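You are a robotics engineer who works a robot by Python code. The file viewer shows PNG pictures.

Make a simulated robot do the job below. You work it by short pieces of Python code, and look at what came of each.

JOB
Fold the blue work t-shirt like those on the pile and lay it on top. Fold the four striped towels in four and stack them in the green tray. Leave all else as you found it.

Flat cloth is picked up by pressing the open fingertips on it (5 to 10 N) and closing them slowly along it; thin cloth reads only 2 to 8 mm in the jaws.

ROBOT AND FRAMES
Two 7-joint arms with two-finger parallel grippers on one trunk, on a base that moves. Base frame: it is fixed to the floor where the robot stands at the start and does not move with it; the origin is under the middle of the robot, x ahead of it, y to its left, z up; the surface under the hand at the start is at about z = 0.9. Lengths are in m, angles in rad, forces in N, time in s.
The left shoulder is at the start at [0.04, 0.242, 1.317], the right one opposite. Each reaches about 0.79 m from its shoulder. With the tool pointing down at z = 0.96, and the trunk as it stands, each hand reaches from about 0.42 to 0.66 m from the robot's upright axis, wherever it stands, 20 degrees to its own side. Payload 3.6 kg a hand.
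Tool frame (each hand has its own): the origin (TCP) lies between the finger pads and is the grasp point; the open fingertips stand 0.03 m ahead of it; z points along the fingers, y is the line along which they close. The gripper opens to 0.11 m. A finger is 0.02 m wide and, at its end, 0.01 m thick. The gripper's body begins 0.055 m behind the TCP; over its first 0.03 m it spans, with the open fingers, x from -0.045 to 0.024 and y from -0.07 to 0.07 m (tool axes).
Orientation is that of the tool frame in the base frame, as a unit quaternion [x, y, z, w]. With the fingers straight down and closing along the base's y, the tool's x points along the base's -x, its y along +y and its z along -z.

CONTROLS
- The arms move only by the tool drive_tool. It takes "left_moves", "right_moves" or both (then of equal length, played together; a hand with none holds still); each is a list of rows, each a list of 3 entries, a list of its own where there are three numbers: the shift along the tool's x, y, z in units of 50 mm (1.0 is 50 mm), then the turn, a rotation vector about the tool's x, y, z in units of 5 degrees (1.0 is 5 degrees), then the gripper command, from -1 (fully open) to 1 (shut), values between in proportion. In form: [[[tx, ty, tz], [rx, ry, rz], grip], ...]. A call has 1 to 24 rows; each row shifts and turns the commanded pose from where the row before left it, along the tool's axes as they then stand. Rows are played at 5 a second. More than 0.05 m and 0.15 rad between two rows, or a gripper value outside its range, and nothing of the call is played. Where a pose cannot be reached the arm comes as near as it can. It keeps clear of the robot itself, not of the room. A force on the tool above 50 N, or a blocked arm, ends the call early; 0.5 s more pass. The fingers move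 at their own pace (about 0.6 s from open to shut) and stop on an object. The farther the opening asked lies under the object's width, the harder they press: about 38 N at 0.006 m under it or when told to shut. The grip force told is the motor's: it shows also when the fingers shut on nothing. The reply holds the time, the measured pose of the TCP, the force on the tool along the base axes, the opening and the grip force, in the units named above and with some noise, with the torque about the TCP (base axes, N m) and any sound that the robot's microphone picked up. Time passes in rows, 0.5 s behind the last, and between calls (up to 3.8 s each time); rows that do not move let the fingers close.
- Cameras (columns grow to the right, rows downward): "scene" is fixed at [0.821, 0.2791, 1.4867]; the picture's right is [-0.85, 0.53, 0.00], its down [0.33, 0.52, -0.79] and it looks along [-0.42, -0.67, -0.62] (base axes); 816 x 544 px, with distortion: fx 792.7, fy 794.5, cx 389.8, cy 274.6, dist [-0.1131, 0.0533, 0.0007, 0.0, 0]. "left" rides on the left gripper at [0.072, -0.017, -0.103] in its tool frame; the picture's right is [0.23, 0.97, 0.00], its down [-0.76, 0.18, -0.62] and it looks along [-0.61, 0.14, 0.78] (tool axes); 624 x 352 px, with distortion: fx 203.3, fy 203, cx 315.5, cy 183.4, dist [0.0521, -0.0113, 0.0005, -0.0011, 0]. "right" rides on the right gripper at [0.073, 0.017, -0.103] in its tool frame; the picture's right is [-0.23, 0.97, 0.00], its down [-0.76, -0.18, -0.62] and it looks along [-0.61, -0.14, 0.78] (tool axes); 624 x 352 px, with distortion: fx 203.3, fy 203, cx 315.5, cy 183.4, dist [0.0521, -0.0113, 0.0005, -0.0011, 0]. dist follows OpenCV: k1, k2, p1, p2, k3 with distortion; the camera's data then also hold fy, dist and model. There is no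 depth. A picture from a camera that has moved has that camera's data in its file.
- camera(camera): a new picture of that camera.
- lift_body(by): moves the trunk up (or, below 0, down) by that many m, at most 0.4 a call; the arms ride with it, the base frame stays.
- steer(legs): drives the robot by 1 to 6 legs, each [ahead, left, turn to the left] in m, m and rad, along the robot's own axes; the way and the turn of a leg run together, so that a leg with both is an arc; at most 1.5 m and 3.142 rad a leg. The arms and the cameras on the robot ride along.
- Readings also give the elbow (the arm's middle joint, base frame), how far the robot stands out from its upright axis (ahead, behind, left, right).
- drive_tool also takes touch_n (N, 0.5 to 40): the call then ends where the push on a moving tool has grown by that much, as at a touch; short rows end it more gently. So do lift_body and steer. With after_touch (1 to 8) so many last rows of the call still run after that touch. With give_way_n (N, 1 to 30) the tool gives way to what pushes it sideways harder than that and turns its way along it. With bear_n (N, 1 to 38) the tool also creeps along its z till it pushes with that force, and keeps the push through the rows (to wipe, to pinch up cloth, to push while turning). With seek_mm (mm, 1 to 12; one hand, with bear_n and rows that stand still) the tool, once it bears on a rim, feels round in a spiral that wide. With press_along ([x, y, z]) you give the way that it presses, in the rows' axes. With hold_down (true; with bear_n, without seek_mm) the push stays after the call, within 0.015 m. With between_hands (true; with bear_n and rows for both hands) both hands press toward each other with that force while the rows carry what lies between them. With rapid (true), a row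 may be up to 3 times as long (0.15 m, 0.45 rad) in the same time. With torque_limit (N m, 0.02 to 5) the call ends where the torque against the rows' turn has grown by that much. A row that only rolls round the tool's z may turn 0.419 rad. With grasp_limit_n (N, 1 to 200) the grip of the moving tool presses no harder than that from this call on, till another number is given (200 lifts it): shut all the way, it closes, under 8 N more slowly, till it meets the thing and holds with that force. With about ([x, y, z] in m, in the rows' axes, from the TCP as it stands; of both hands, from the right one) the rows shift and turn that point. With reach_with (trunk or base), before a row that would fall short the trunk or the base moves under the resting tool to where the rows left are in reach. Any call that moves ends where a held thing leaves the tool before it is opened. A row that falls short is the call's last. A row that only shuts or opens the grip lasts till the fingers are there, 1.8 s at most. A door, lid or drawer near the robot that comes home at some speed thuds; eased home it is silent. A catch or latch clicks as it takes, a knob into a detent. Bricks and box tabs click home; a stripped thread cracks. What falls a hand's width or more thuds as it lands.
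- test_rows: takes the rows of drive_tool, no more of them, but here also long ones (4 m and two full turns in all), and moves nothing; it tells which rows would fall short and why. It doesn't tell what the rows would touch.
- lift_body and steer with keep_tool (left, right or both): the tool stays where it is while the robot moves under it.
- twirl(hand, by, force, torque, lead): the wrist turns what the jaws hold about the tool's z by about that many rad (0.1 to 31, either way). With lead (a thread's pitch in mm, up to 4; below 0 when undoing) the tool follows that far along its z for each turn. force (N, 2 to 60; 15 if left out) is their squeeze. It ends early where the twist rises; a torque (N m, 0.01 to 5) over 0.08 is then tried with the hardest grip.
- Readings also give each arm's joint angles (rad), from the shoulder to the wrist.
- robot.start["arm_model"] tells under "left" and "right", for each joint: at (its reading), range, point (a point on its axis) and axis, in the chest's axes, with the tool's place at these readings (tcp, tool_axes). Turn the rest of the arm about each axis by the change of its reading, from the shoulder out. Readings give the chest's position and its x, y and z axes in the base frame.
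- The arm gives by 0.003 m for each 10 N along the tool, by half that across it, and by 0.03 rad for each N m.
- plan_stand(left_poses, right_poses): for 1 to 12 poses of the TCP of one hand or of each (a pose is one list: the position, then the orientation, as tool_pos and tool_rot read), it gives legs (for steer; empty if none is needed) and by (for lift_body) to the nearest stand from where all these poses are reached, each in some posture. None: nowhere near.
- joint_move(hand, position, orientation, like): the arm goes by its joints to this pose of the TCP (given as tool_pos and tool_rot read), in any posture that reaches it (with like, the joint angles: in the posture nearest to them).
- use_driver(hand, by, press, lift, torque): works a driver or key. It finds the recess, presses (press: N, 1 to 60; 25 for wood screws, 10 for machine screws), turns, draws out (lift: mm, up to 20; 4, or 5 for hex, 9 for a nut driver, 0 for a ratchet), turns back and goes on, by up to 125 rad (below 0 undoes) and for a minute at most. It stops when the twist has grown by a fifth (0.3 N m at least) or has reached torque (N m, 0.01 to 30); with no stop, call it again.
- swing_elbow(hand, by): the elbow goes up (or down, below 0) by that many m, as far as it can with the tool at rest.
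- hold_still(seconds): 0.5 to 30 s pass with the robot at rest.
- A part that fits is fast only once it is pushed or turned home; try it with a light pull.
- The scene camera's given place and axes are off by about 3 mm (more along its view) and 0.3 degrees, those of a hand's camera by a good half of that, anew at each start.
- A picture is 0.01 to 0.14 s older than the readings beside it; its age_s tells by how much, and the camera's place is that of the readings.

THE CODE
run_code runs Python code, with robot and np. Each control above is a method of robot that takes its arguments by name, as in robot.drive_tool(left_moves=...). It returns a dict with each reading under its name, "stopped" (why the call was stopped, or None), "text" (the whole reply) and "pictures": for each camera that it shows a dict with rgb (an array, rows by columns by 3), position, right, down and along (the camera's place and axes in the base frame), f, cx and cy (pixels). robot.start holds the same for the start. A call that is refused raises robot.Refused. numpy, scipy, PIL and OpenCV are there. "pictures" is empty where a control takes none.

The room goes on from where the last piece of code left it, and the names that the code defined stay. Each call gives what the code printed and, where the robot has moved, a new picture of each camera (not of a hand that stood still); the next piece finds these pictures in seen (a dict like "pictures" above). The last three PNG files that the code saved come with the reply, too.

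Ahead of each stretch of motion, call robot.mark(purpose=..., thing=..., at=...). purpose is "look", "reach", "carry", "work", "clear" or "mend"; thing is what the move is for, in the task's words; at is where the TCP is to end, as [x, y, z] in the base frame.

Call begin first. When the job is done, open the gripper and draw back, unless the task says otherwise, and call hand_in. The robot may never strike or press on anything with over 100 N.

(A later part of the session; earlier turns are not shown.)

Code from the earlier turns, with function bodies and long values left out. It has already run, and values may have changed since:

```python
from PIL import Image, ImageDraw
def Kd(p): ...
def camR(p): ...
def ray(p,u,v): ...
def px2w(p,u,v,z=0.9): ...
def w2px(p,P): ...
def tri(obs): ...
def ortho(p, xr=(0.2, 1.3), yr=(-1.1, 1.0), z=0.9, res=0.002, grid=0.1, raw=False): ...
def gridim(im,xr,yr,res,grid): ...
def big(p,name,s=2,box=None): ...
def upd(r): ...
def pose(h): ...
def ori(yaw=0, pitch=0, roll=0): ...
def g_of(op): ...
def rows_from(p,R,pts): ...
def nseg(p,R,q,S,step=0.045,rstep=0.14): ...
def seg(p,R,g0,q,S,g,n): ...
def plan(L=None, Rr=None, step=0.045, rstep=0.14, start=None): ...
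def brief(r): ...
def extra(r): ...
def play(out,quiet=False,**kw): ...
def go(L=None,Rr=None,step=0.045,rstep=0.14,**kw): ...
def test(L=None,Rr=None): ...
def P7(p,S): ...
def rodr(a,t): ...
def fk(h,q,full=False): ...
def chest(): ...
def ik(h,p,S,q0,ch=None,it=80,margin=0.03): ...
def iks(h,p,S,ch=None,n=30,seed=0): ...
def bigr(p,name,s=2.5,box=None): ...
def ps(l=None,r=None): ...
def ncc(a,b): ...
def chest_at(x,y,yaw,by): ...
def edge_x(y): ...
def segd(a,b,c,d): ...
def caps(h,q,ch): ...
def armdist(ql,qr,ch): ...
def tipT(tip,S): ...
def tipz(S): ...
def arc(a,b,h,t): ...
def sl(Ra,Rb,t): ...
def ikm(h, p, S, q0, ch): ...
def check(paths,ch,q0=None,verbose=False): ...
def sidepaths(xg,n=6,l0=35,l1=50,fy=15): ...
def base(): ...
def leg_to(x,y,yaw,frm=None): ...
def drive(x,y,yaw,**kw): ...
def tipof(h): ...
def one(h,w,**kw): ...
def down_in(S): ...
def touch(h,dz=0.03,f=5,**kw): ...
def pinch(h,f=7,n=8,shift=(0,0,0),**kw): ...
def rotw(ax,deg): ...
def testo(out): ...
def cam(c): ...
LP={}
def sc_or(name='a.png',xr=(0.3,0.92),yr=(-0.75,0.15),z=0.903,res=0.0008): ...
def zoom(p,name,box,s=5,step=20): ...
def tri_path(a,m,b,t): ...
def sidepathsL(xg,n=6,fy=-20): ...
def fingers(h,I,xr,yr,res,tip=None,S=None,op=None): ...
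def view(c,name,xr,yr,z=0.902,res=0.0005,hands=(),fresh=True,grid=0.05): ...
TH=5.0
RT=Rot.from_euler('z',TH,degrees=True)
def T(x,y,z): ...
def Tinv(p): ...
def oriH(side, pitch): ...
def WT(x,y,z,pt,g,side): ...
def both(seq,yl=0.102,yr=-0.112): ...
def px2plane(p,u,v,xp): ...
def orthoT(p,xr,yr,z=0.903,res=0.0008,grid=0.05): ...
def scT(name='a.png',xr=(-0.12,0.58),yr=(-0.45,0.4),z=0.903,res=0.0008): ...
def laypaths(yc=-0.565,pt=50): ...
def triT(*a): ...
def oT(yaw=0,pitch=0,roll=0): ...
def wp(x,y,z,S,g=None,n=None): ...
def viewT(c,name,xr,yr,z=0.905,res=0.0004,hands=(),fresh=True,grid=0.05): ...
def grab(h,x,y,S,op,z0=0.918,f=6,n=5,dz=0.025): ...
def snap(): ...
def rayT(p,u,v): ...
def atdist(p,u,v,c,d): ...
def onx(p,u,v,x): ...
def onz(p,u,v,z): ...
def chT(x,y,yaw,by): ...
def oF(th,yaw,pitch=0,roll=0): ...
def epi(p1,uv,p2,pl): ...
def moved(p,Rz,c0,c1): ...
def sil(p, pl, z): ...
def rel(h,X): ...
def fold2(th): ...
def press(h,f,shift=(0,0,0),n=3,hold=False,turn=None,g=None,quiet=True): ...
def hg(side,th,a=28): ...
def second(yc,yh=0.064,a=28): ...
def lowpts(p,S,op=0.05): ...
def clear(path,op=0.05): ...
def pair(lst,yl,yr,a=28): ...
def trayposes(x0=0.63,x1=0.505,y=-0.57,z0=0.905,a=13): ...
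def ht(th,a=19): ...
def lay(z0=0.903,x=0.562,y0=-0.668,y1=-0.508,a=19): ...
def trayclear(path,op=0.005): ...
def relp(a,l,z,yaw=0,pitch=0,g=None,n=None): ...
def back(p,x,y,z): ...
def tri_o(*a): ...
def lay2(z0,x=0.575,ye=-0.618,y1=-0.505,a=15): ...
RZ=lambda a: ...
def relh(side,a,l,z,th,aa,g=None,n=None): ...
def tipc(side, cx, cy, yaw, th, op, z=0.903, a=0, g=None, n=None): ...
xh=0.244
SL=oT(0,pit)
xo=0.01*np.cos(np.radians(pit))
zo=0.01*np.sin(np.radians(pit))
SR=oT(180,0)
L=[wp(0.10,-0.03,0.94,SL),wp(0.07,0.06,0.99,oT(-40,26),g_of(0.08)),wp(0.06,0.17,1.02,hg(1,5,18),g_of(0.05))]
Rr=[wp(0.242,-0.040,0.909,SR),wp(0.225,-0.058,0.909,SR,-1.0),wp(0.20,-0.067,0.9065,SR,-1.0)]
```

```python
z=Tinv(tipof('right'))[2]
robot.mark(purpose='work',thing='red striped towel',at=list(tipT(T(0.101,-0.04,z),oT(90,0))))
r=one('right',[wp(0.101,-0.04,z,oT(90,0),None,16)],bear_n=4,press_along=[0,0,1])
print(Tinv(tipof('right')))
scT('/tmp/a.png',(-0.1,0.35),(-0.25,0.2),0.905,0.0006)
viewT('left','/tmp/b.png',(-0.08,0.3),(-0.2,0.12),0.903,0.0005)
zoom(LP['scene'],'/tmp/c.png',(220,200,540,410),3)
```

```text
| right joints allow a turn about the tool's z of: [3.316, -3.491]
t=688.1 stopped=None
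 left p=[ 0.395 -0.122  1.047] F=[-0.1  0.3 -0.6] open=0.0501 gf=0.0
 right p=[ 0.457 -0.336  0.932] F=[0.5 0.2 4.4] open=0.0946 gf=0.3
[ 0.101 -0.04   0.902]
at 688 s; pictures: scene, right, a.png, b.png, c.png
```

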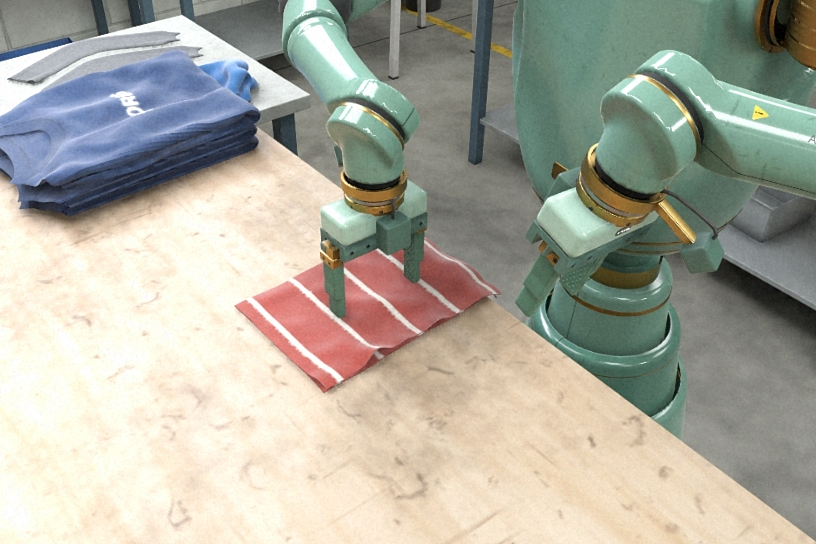

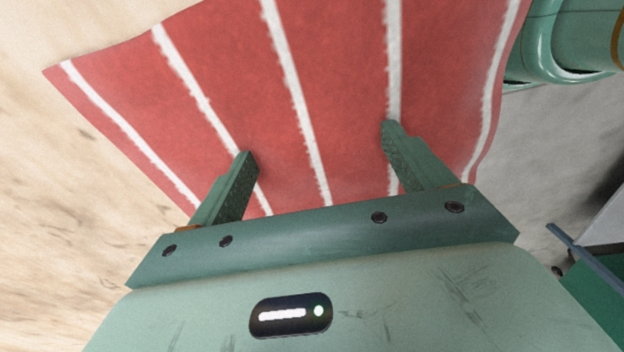

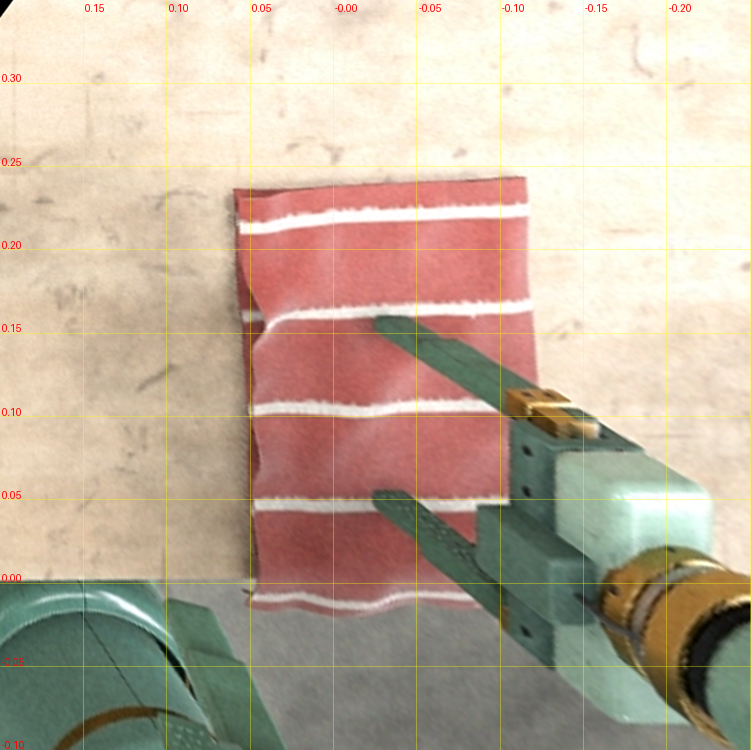

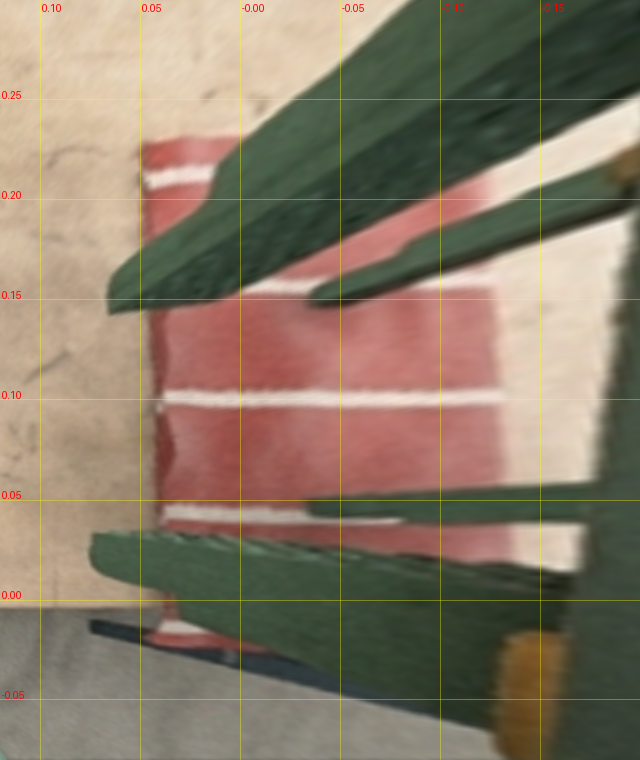

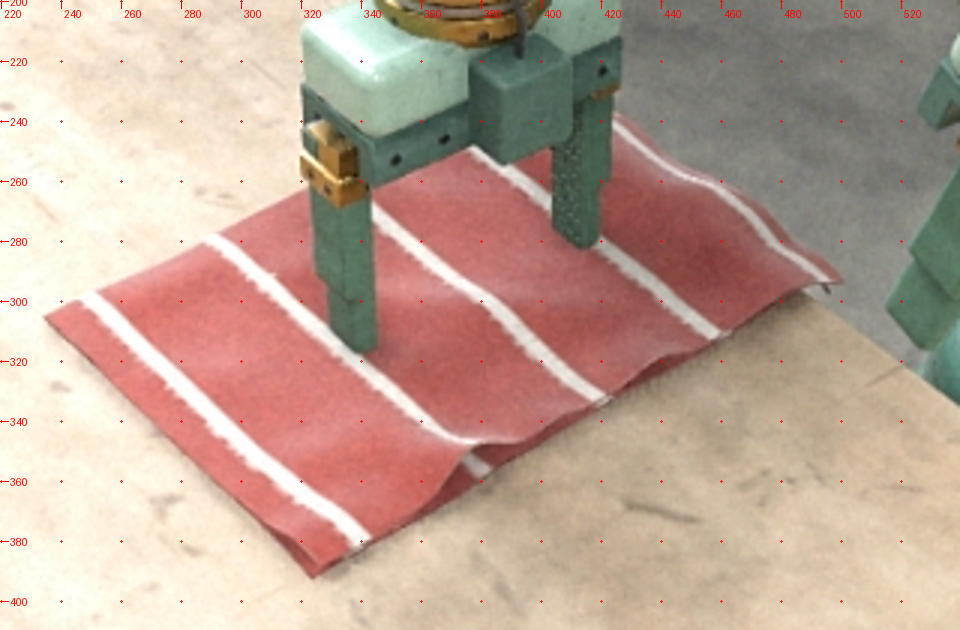

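```python
robot.mark(purpose='clear',thing='red striped towel',at=list(tipT(T(0.09,-0.055,0.965),oT(90,0))))
one('right',[wp(0.101,-0.04,0.925,oT(90,0)),wp(0.09,-0.055,0.965,oT(90,0))],quiet=True)
yc=-0.046
robot.mark(purpose='reach',thing='red striped towel',at=list(tipT(T(-0.012,yc+0.068,0.895),hg(1,86))))
b=T(-0.465,-0.045,0.9);drive(b[0],b[1],TH)
print(Tinv(tipof('right')),Tinv(tipof('left')),Tinv(np.r_[base()[:2],0]))
snap();PR0=dict(LP)
L=[wp(-0.058,0.115,0.965,hg(1,45,24),g_of(0.045)),wp(-0.068,yc+0.097,0.902,hg(1,86),g_of(0.045))]
Rr=[wp(-0.058,-0.113,0.95,hg(-1,45,16),g_of(0.06)),wp(-0.068,yc-0.097,0.902,hg(-1,86),g_of(0.05))]
t_=test(L,Rr)
if 'every row' in t_['text']:
    go(L,Rr)
    snap()
    zoom(LP['left'],'/tmp/a.png',(200,60,440,240),4)
    zoom(LP['right'],'/tmp/b.png',(200,60,440,240),4)
orthoT(PR0['right'],(-0.08,0.3),(-0.2,0.12),0.904,0.0005).save('/tmp/c.png')
```

```text
t=690.6 stopped=None
 left p=[ 0.282 -0.138  1.048] F=[-0.2  0.2 -0.5] open=0.0501 gf=0.0
 right p=[ 0.339 -0.367  0.995] F=[-0.2  0.4  0.6] open=0.0946 gf=0.1
 base [-0.102 -0.388] 5.3
[-0.019 -0.061  0.965] [-0.053  0.163  1.019] [-0.461 -0.043  0.   ]
left hand would fall short: row 1 (row 1: joint 4 at its end (1 is at the shoulder); short by 0.006 m and 0.052 rad; another posture of the arm reaches the last pose; with reach_with the robot looks for a place from which the rows are in reach)
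at 691 s; pictures: scene, right, left, c.png
```

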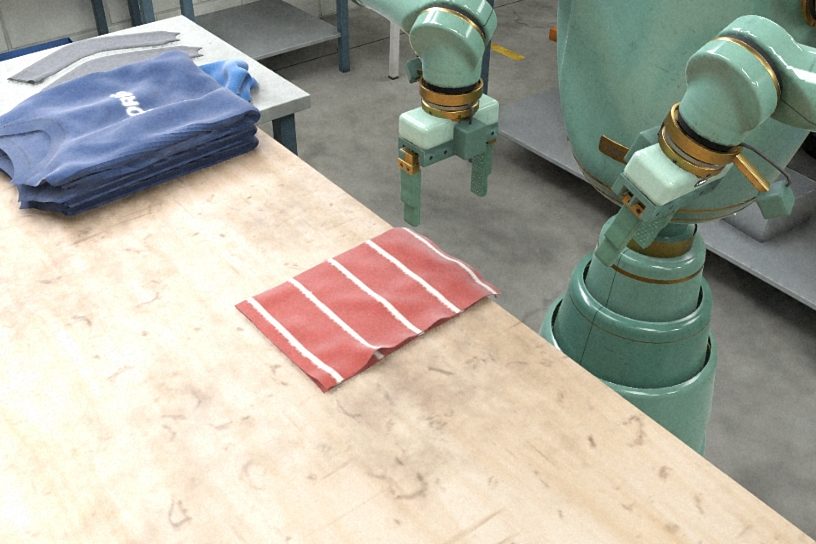

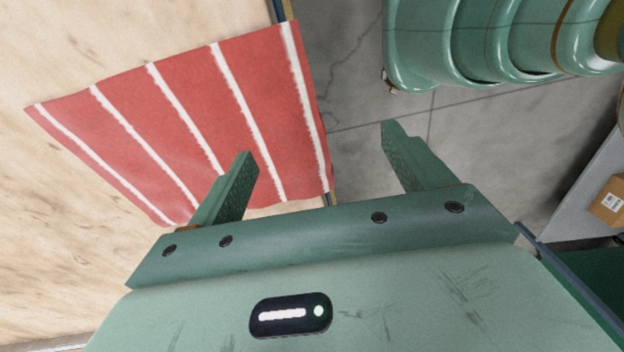

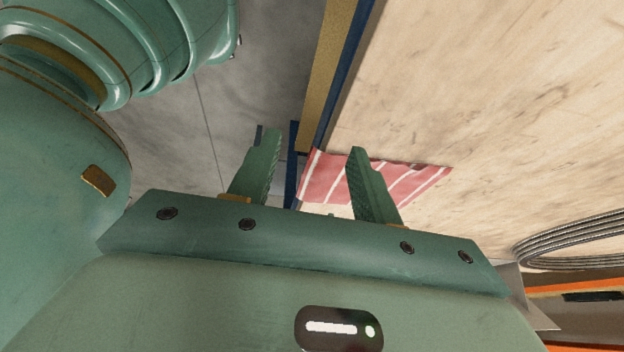

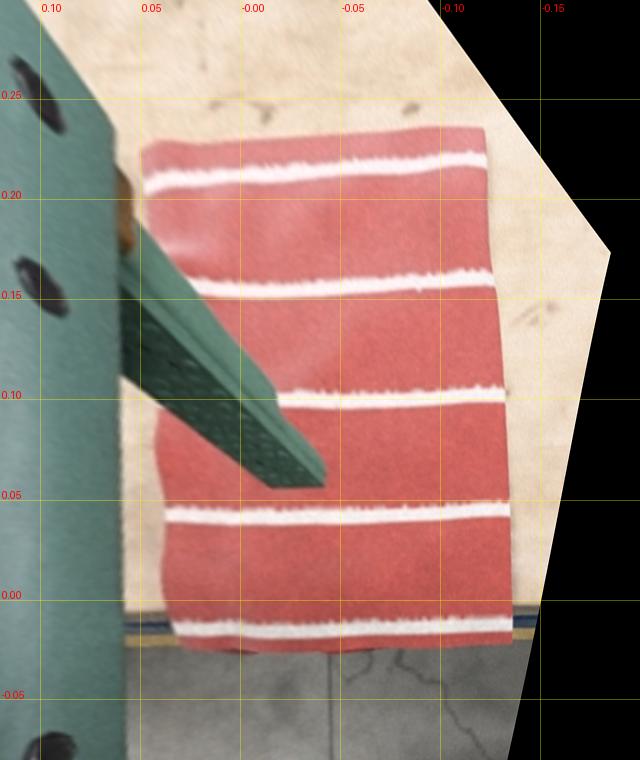

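```python
yc=-0.049
L=[wp(-0.045,0.112,0.96,hg(1,45,28),g_of(0.045)),wp(-0.062,yc+0.095,0.902,hg(1,86),g_of(0.045))]
Rr=[wp(-0.052,-0.115,0.95,hg(-1,45,18),g_of(0.06)),wp(-0.062,yc-0.095,0.902,hg(-1,86),g_of(0.05))]
t_=test(L,Rr)
if 'every row' in t_['text']:
    go(L,Rr)
    print(Tinv(tipof('left')),Tinv(tipof('right')))
    snap()
    zoom(LP['left'],'/tmp/a.png',(200,60,440,240),4)
    zoom(LP['right'],'/tmp/b.png',(200,60,440,240),4)
```

```text
every row is in reach
  | left joints allow a turn about the tool's z of: [4.363, -5.76] | right joints allow a turn about the tool's z of: [5.76, -4.363]
t=693.7 stopped=None
 left p=[ 0.26  -0.252  0.903] F=[-0.6  0.6 -1.2] open=0.0441 gf=0.0
 right p=[ 0.28  -0.47   0.904] F=[ 0.4 -0.6  0.2] open=0.0497 gf=0.1
[-0.061  0.047  0.901] [-0.061 -0.144  0.902]
at 694 s; pictures: scene, right, left, a.png, b.png
```

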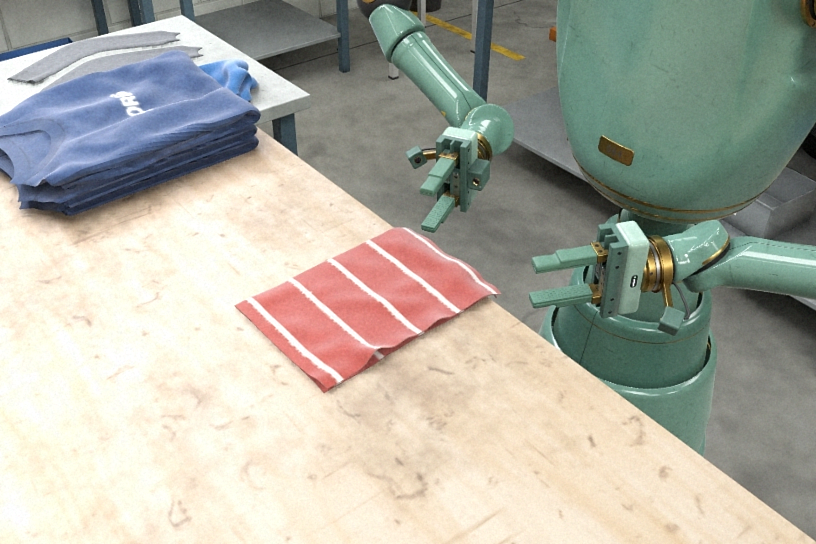

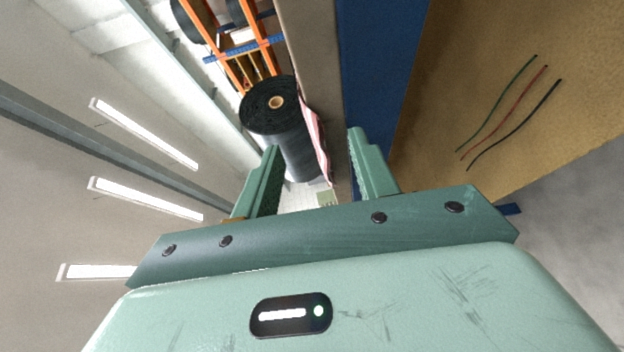

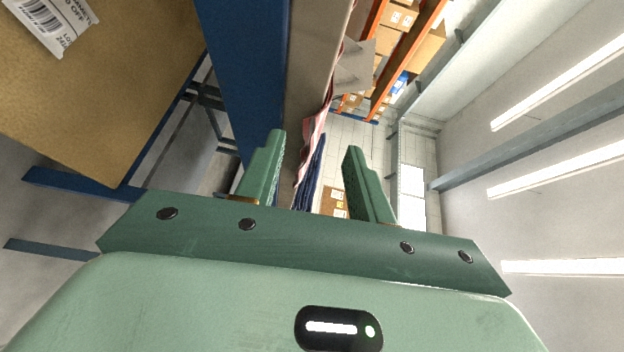

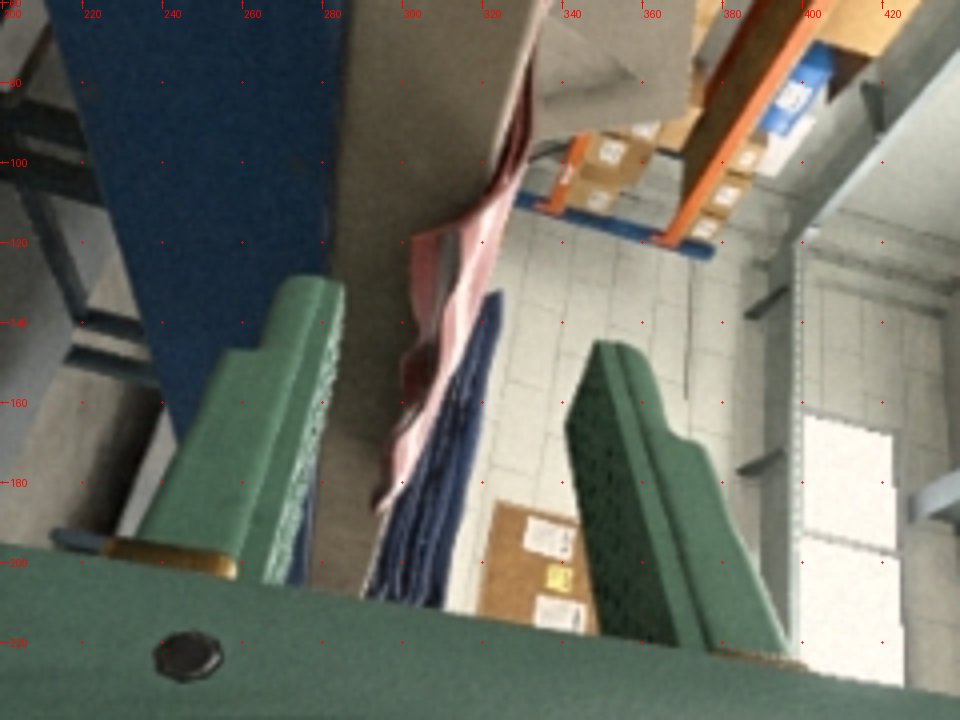

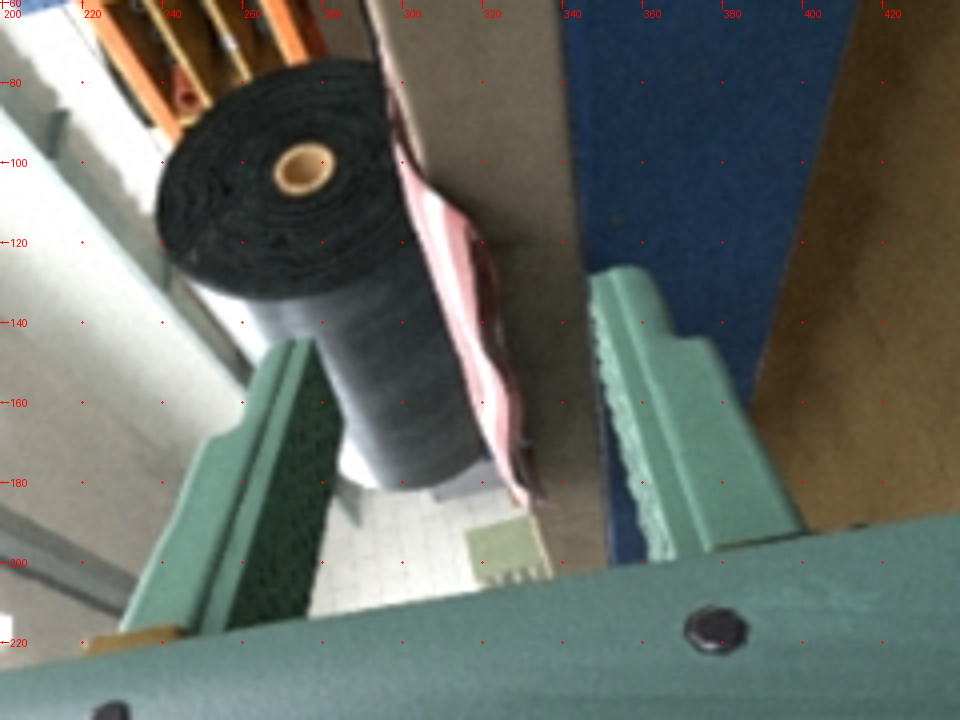

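```python
for c,u_,v_ in(('left',302,118.5),('left',314,116),('right',316,114),('right',322,126)):
    print(c,[onx(LP[c],u_,v_,x).round(4) for x in (-0.02,-0.026)])
yl,yr=0.020,-0.117
L=[wp(-0.038,yl+0.014,0.897,hg(1,86),None,2),wp(-0.012,yl,0.897,hg(1,86),None,3),wp(-0.012,yl,0.902,hg(1,86),1.0,4),(None,None,1.0,2)]
Rr=[wp(-0.038,yr-0.014,0.899,hg(-1,86),None,2),wp(-0.0115,yr,0.899,hg(-1,86),None,3),wp(-0.0115,yr,0.902,hg(-1,86),1.0,4),(None,None,1.0,2)]
go(L,Rr)
print(Tinv(tipof('left')),Tinv(tipof('right')))
snap()
zoom(LP['left'],'/tmp/a.png',(220,70,420,220),4)
zoom(LP['right'],'/tmp/b.png',(220,70,420,220),4)
scT('/tmp/c.png',(-0.1,0.3),(-0.25,0.15),0.905,0.0005)
```

```text
left [array([-0.02 ,  0.028,  0.885]), array([-0.026,  0.035,  0.885])]
left [array([-0.02 ,  0.035,  0.895]), array([-0.026,  0.042,  0.894])]
right [array([-0.02 , -0.134,  0.896]), array([-0.026, -0.141,  0.895])]
right [array([-0.02 , -0.117,  0.893]), array([-0.026, -0.124,  0.893])]
  | left joints allow a turn about the tool's z of: [4.363, -5.585] | right joints allow a turn about the tool's z of: [5.585, -4.363]
t=696.0 stopped=None
 left p=[ 0.312 -0.275  0.904] F=[-0.6  0.7  0.7] open=0.0031 gf=6.0
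 right p=[ 0.327 -0.439  0.903] F=[-0.2 -0.6  0.3] open=0.0025 gf=38.3
[-0.012  0.02   0.902] [-0.011 -0.117  0.901]
at 696 s; pictures: scene, right, left, a.png, b.png, c.png
```

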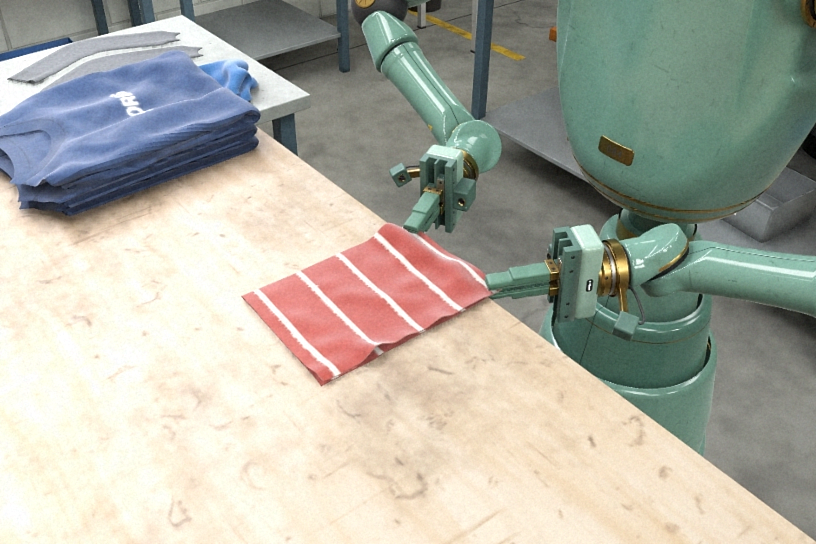

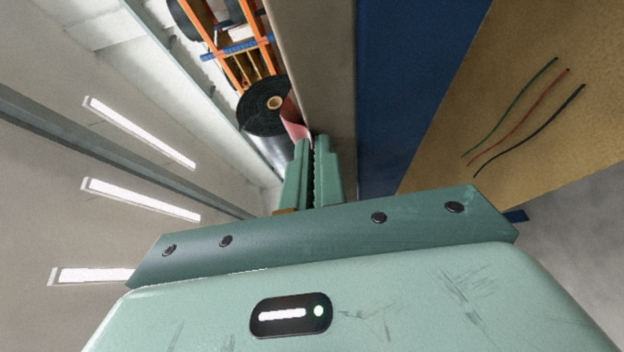

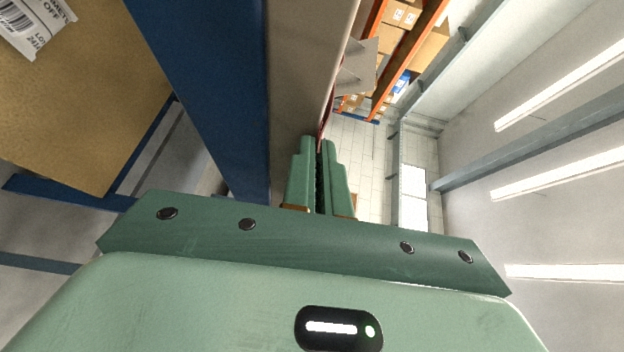

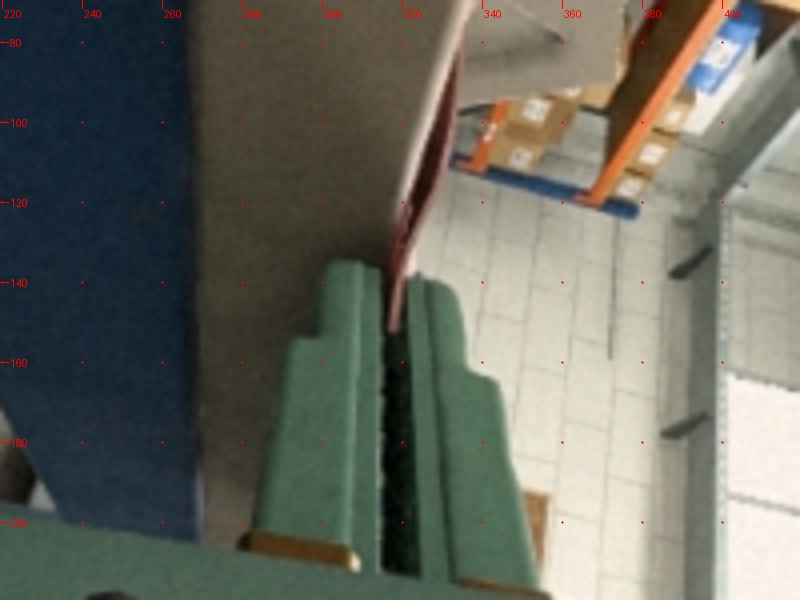

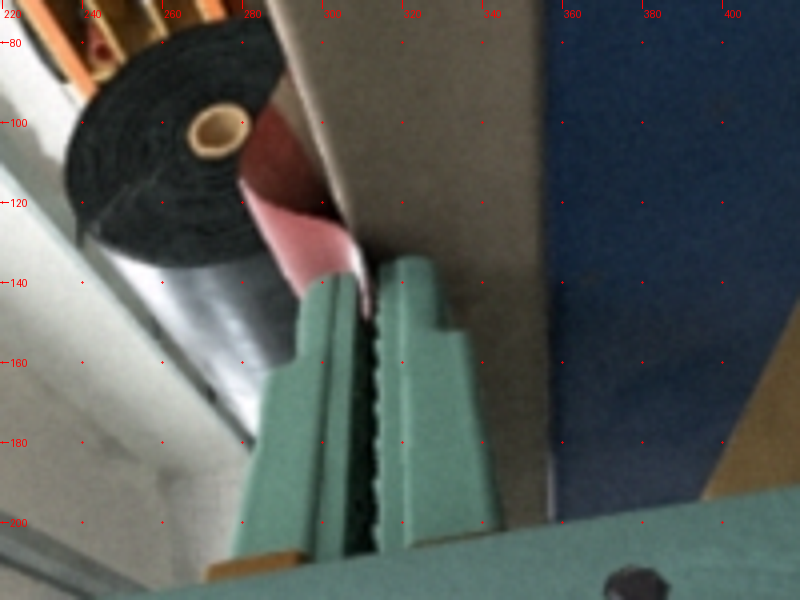

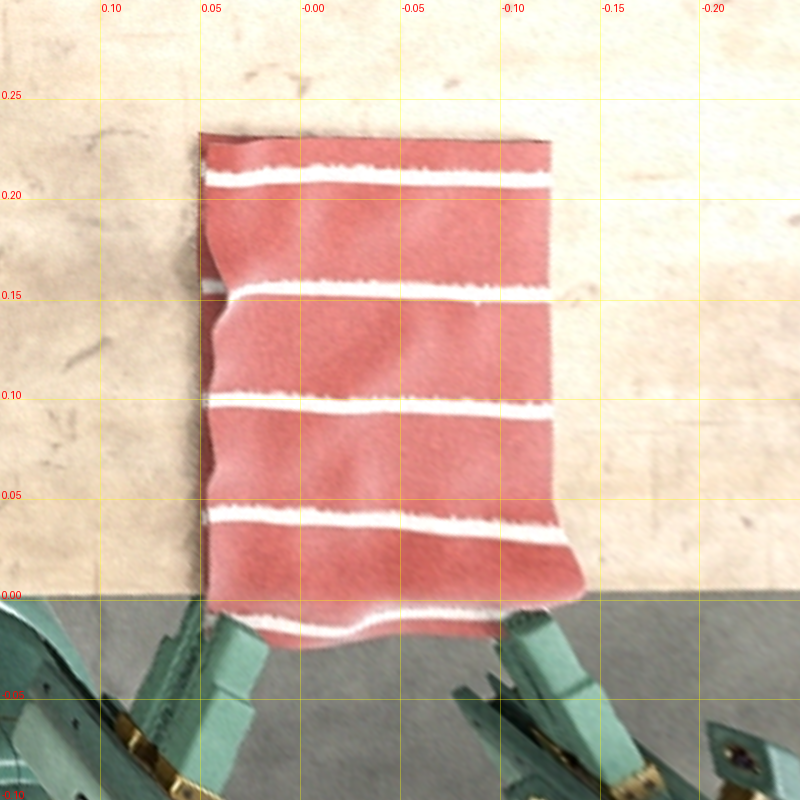

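```python
L,Rr=pair([(-0.02,0,0.918,76,1.0,2),(-0.045,0,0.965,45),(-0.062,0,1.005,18),(-0.086,0,1.02,12,None,2)],yl,yr)
robot.mark(purpose='work',thing='red striped towel',at=list(tipT(T(0.075,yl,0.92),hg(1,-22))))
go(L,Rr)
print(Tinv(tipof('left')),Tinv(tipof('right')))
snap()
scT('/tmp/c.png',(-0.1,0.3),(-0.25,0.15),0.905,0.0005)
zoom(LP['scene'],'/tmp/a.png',(300,100,600,380),3)
viewT('right','/tmp/b.png',(-0.06,0.16),(-0.18,0.1),0.904,0.0004,fresh=False,grid=0.02)
```

```text
| left joints allow a turn about the tool's z of: [3.316, -2.618] | right joints allow a turn about the tool's z of: [2.793, -3.142]
t=698.9 stopped=None
 left p=[ 0.259 -0.279  1.046] F=[ 0.   0.2 -1.2] open=0.0029 gf=6.0
 right p=[ 0.273 -0.443  1.047] F=[0.1 0.2 0.5] open=0.0025 gf=38.1
[-0.086  0.02   1.02 ] [-0.086 -0.116  1.021]
at 699 s; pictures: scene, right, left, c.png, a.png, b.png
```

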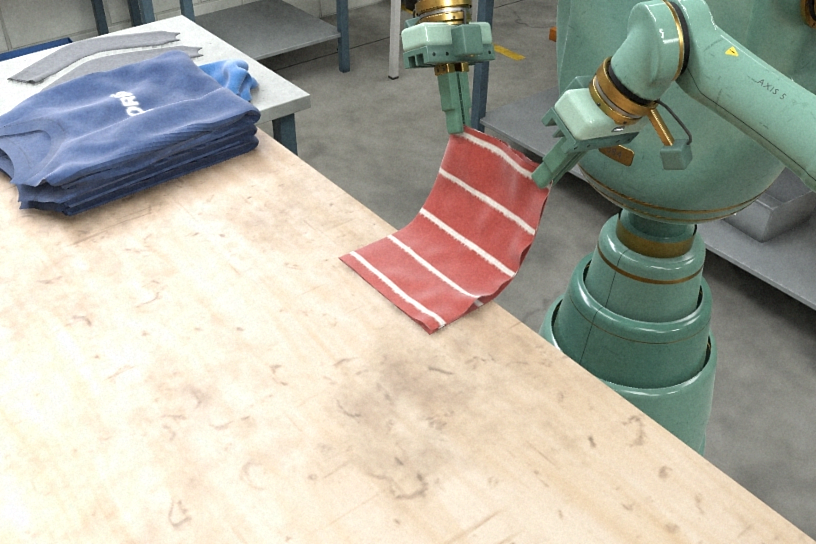

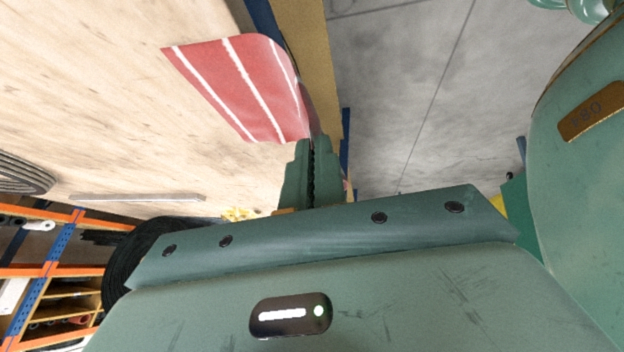

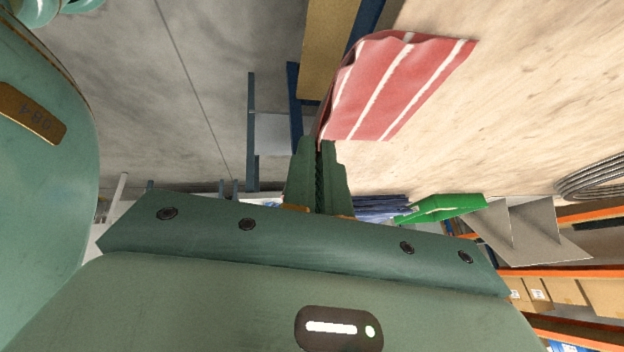

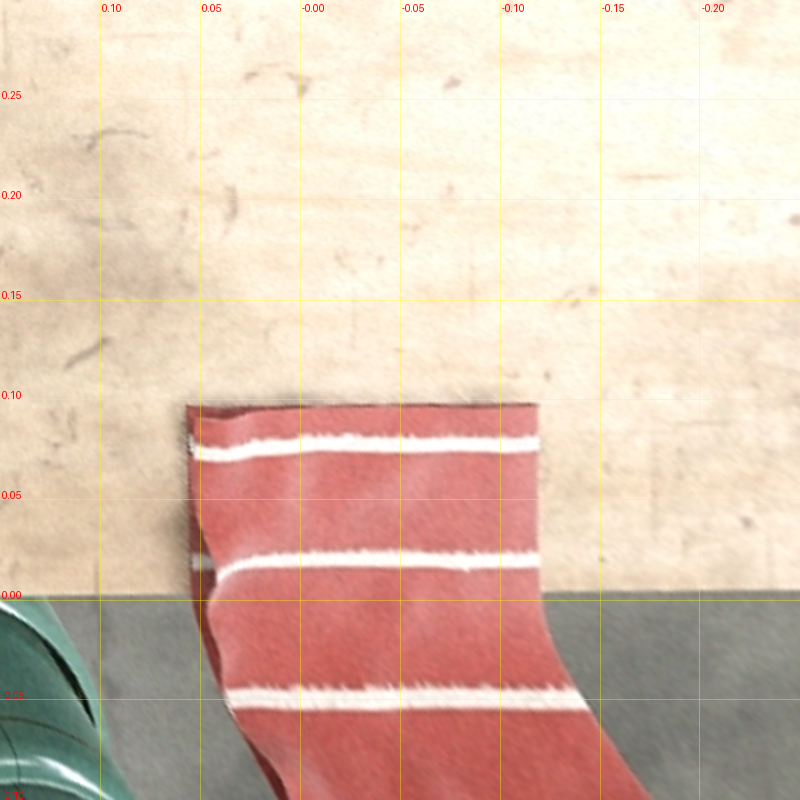

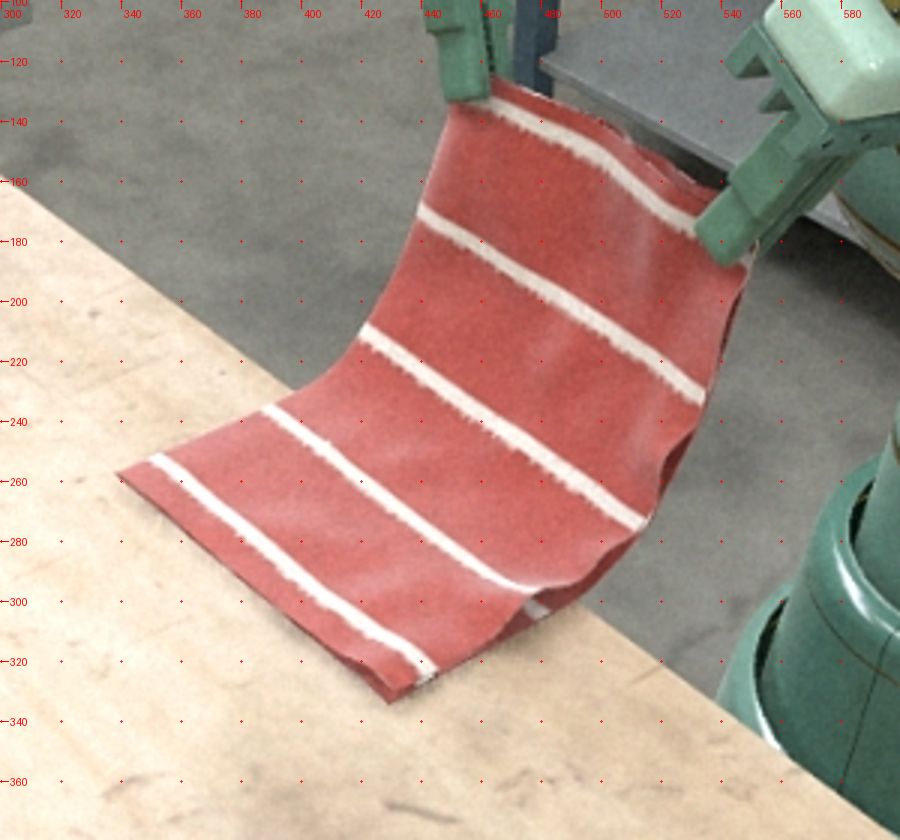

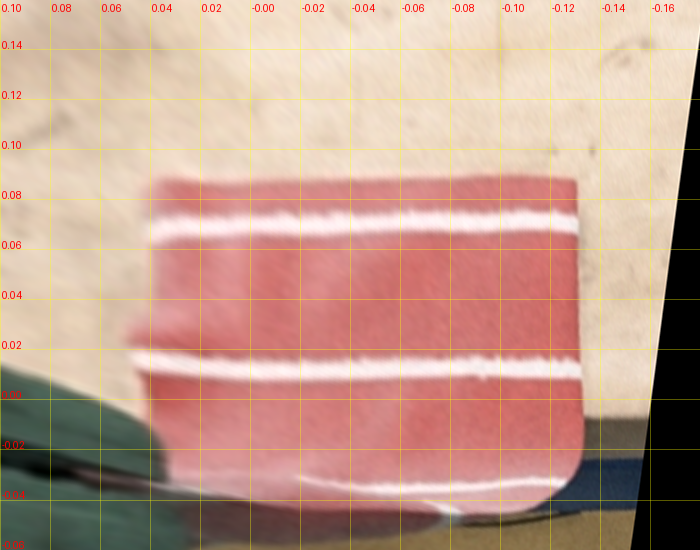

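```python
L,Rr=pair([(-0.035,0.005,1.02,2),(0.033,0.008,0.984,-10),(0.071,0.008,0.922,-22,None,3)],yl,yr)
go(L,Rr)
print(Tinv(tipof('left')),Tinv(tipof('right')))
snap()
viewT('left','/tmp/a.png',(-0.06,0.14),(-0.15,0.09),0.908,0.0003,fresh=False,grid=0.02)
viewT('right','/tmp/b.png',(-0.06,0.14),(-0.15,0.09),0.908,0.0003,fresh=False,grid=0.02)
```

```text
| left joints allow a turn about the tool's z of: [2.967, -3.665] | right joints allow a turn about the tool's z of: [3.491, -2.793]
t=701.1 stopped=None
 left p=[ 0.43  -0.256  0.946] F=[ 0.1  0.2 -0.4] open=0.0029 gf=5.9
 right p=[ 0.445 -0.421  0.946] F=[-0.2  0.2  0.5] open=0.0025 gf=37.3
[0.071 0.028 0.922] [ 0.071 -0.11   0.921]
at 701 s; pictures: scene, right, left, a.png, b.png
```

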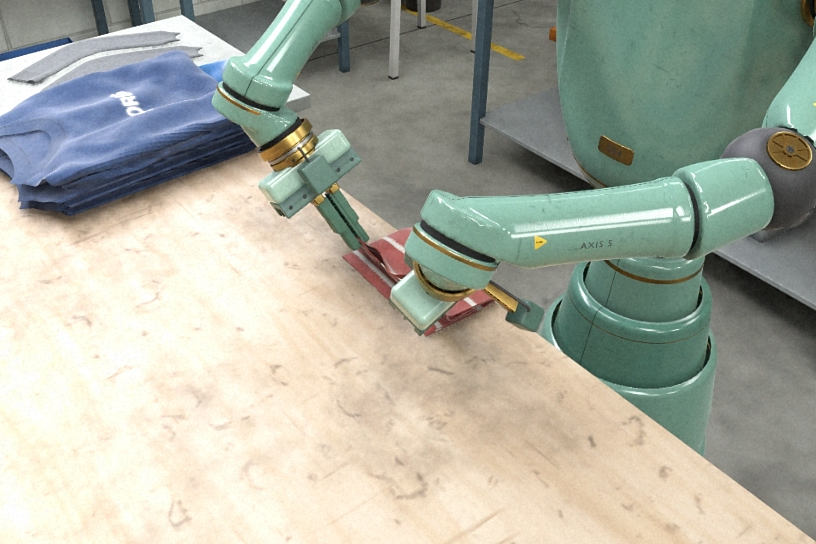

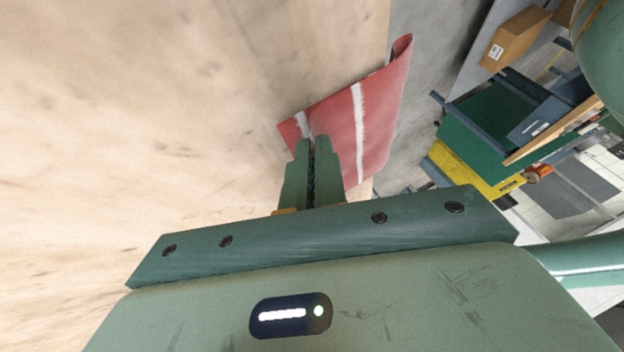

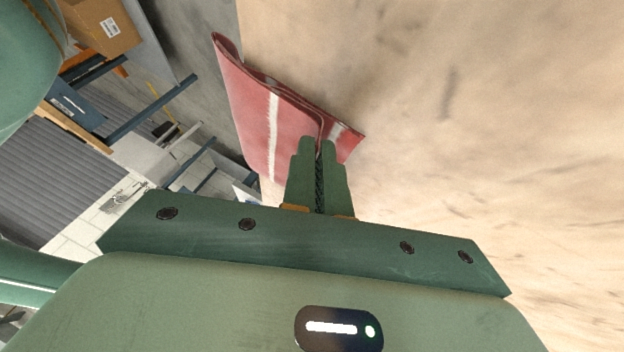

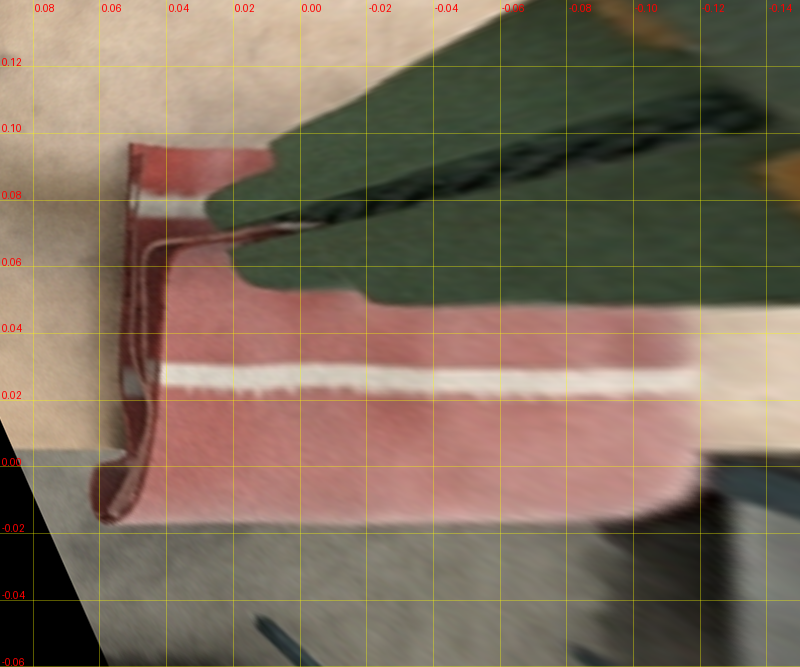

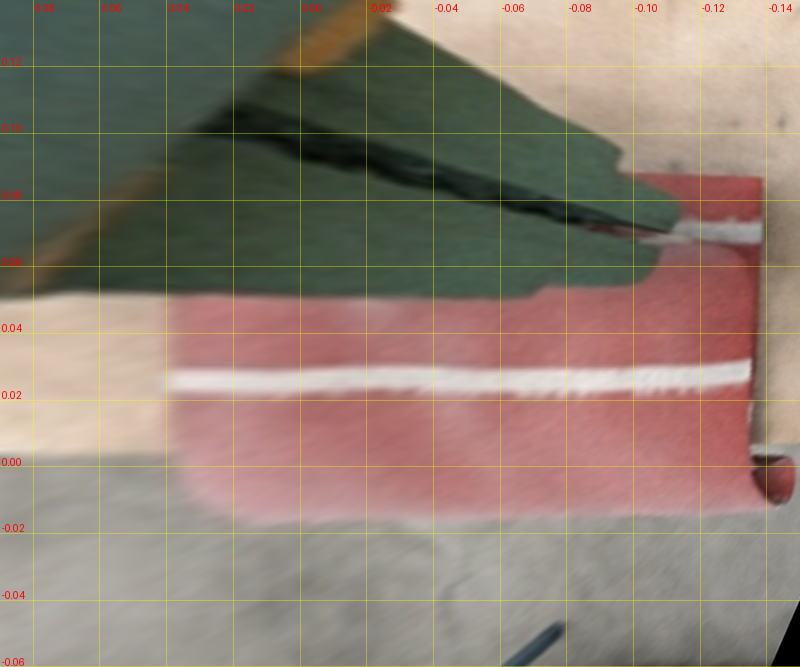

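```python
g=g_of(0.016)
L,Rr=pair([(0.071,0.008,0.922,-22,1.0,1),(0.072,0.008,0.922,-22,g,2),(0.090,0.008,0.921,-16,g,2),(0.114,0.008,0.920,-10,g,2)],yl,yr)
Rr=[(w[0]+RT.apply((-0.006,-0.001,0.0)),)+tuple(w[1:]) for w in Rr]
L+= [wp(0.118,0.05,0.965,hg(1,-5,26)),wp(0.08,0.14,1.03,hg(1,0,22))]
Rr+=[wp(0.112,-0.117,0.965,hg(-1,-5,24)),wp(0.06,-0.112,1.02,hg(-1,12,18),g_of(0.04))]
robot.mark(purpose='clear',thing='red striped towel',at=list(L[-1][0]))
go(L,Rr)
snap()
scT('/tmp/c.png',(-0.1,0.3),(-0.25,0.15),0.908,0.0005)
viewT('right','/tmp/b.png',(-0.06,0.16),(-0.16,0.1),0.908,0.0003,fresh=False,grid=0.02)
viewT('left','/tmp/a.png',(-0.06,0.16),(-0.16,0.1),0.908,0.0003,fresh=False,grid=0.02)
```

```text
| left joints allow a turn about the tool's z of: [3.316, -3.84] | right joints allow a turn about the tool's z of: [3.665, -2.967]
t=704.6 stopped=None
 left p=[ 0.419 -0.149  1.059] F=[-0.1  0.2 -0.7] open=0.0160 gf=0.0
 right p=[ 0.417 -0.421  1.048] F=[0.  0.4 0.3] open=0.0400 gf=0.2
at 705 s; pictures: scene, right, left, c.png, b.png, a.png
```

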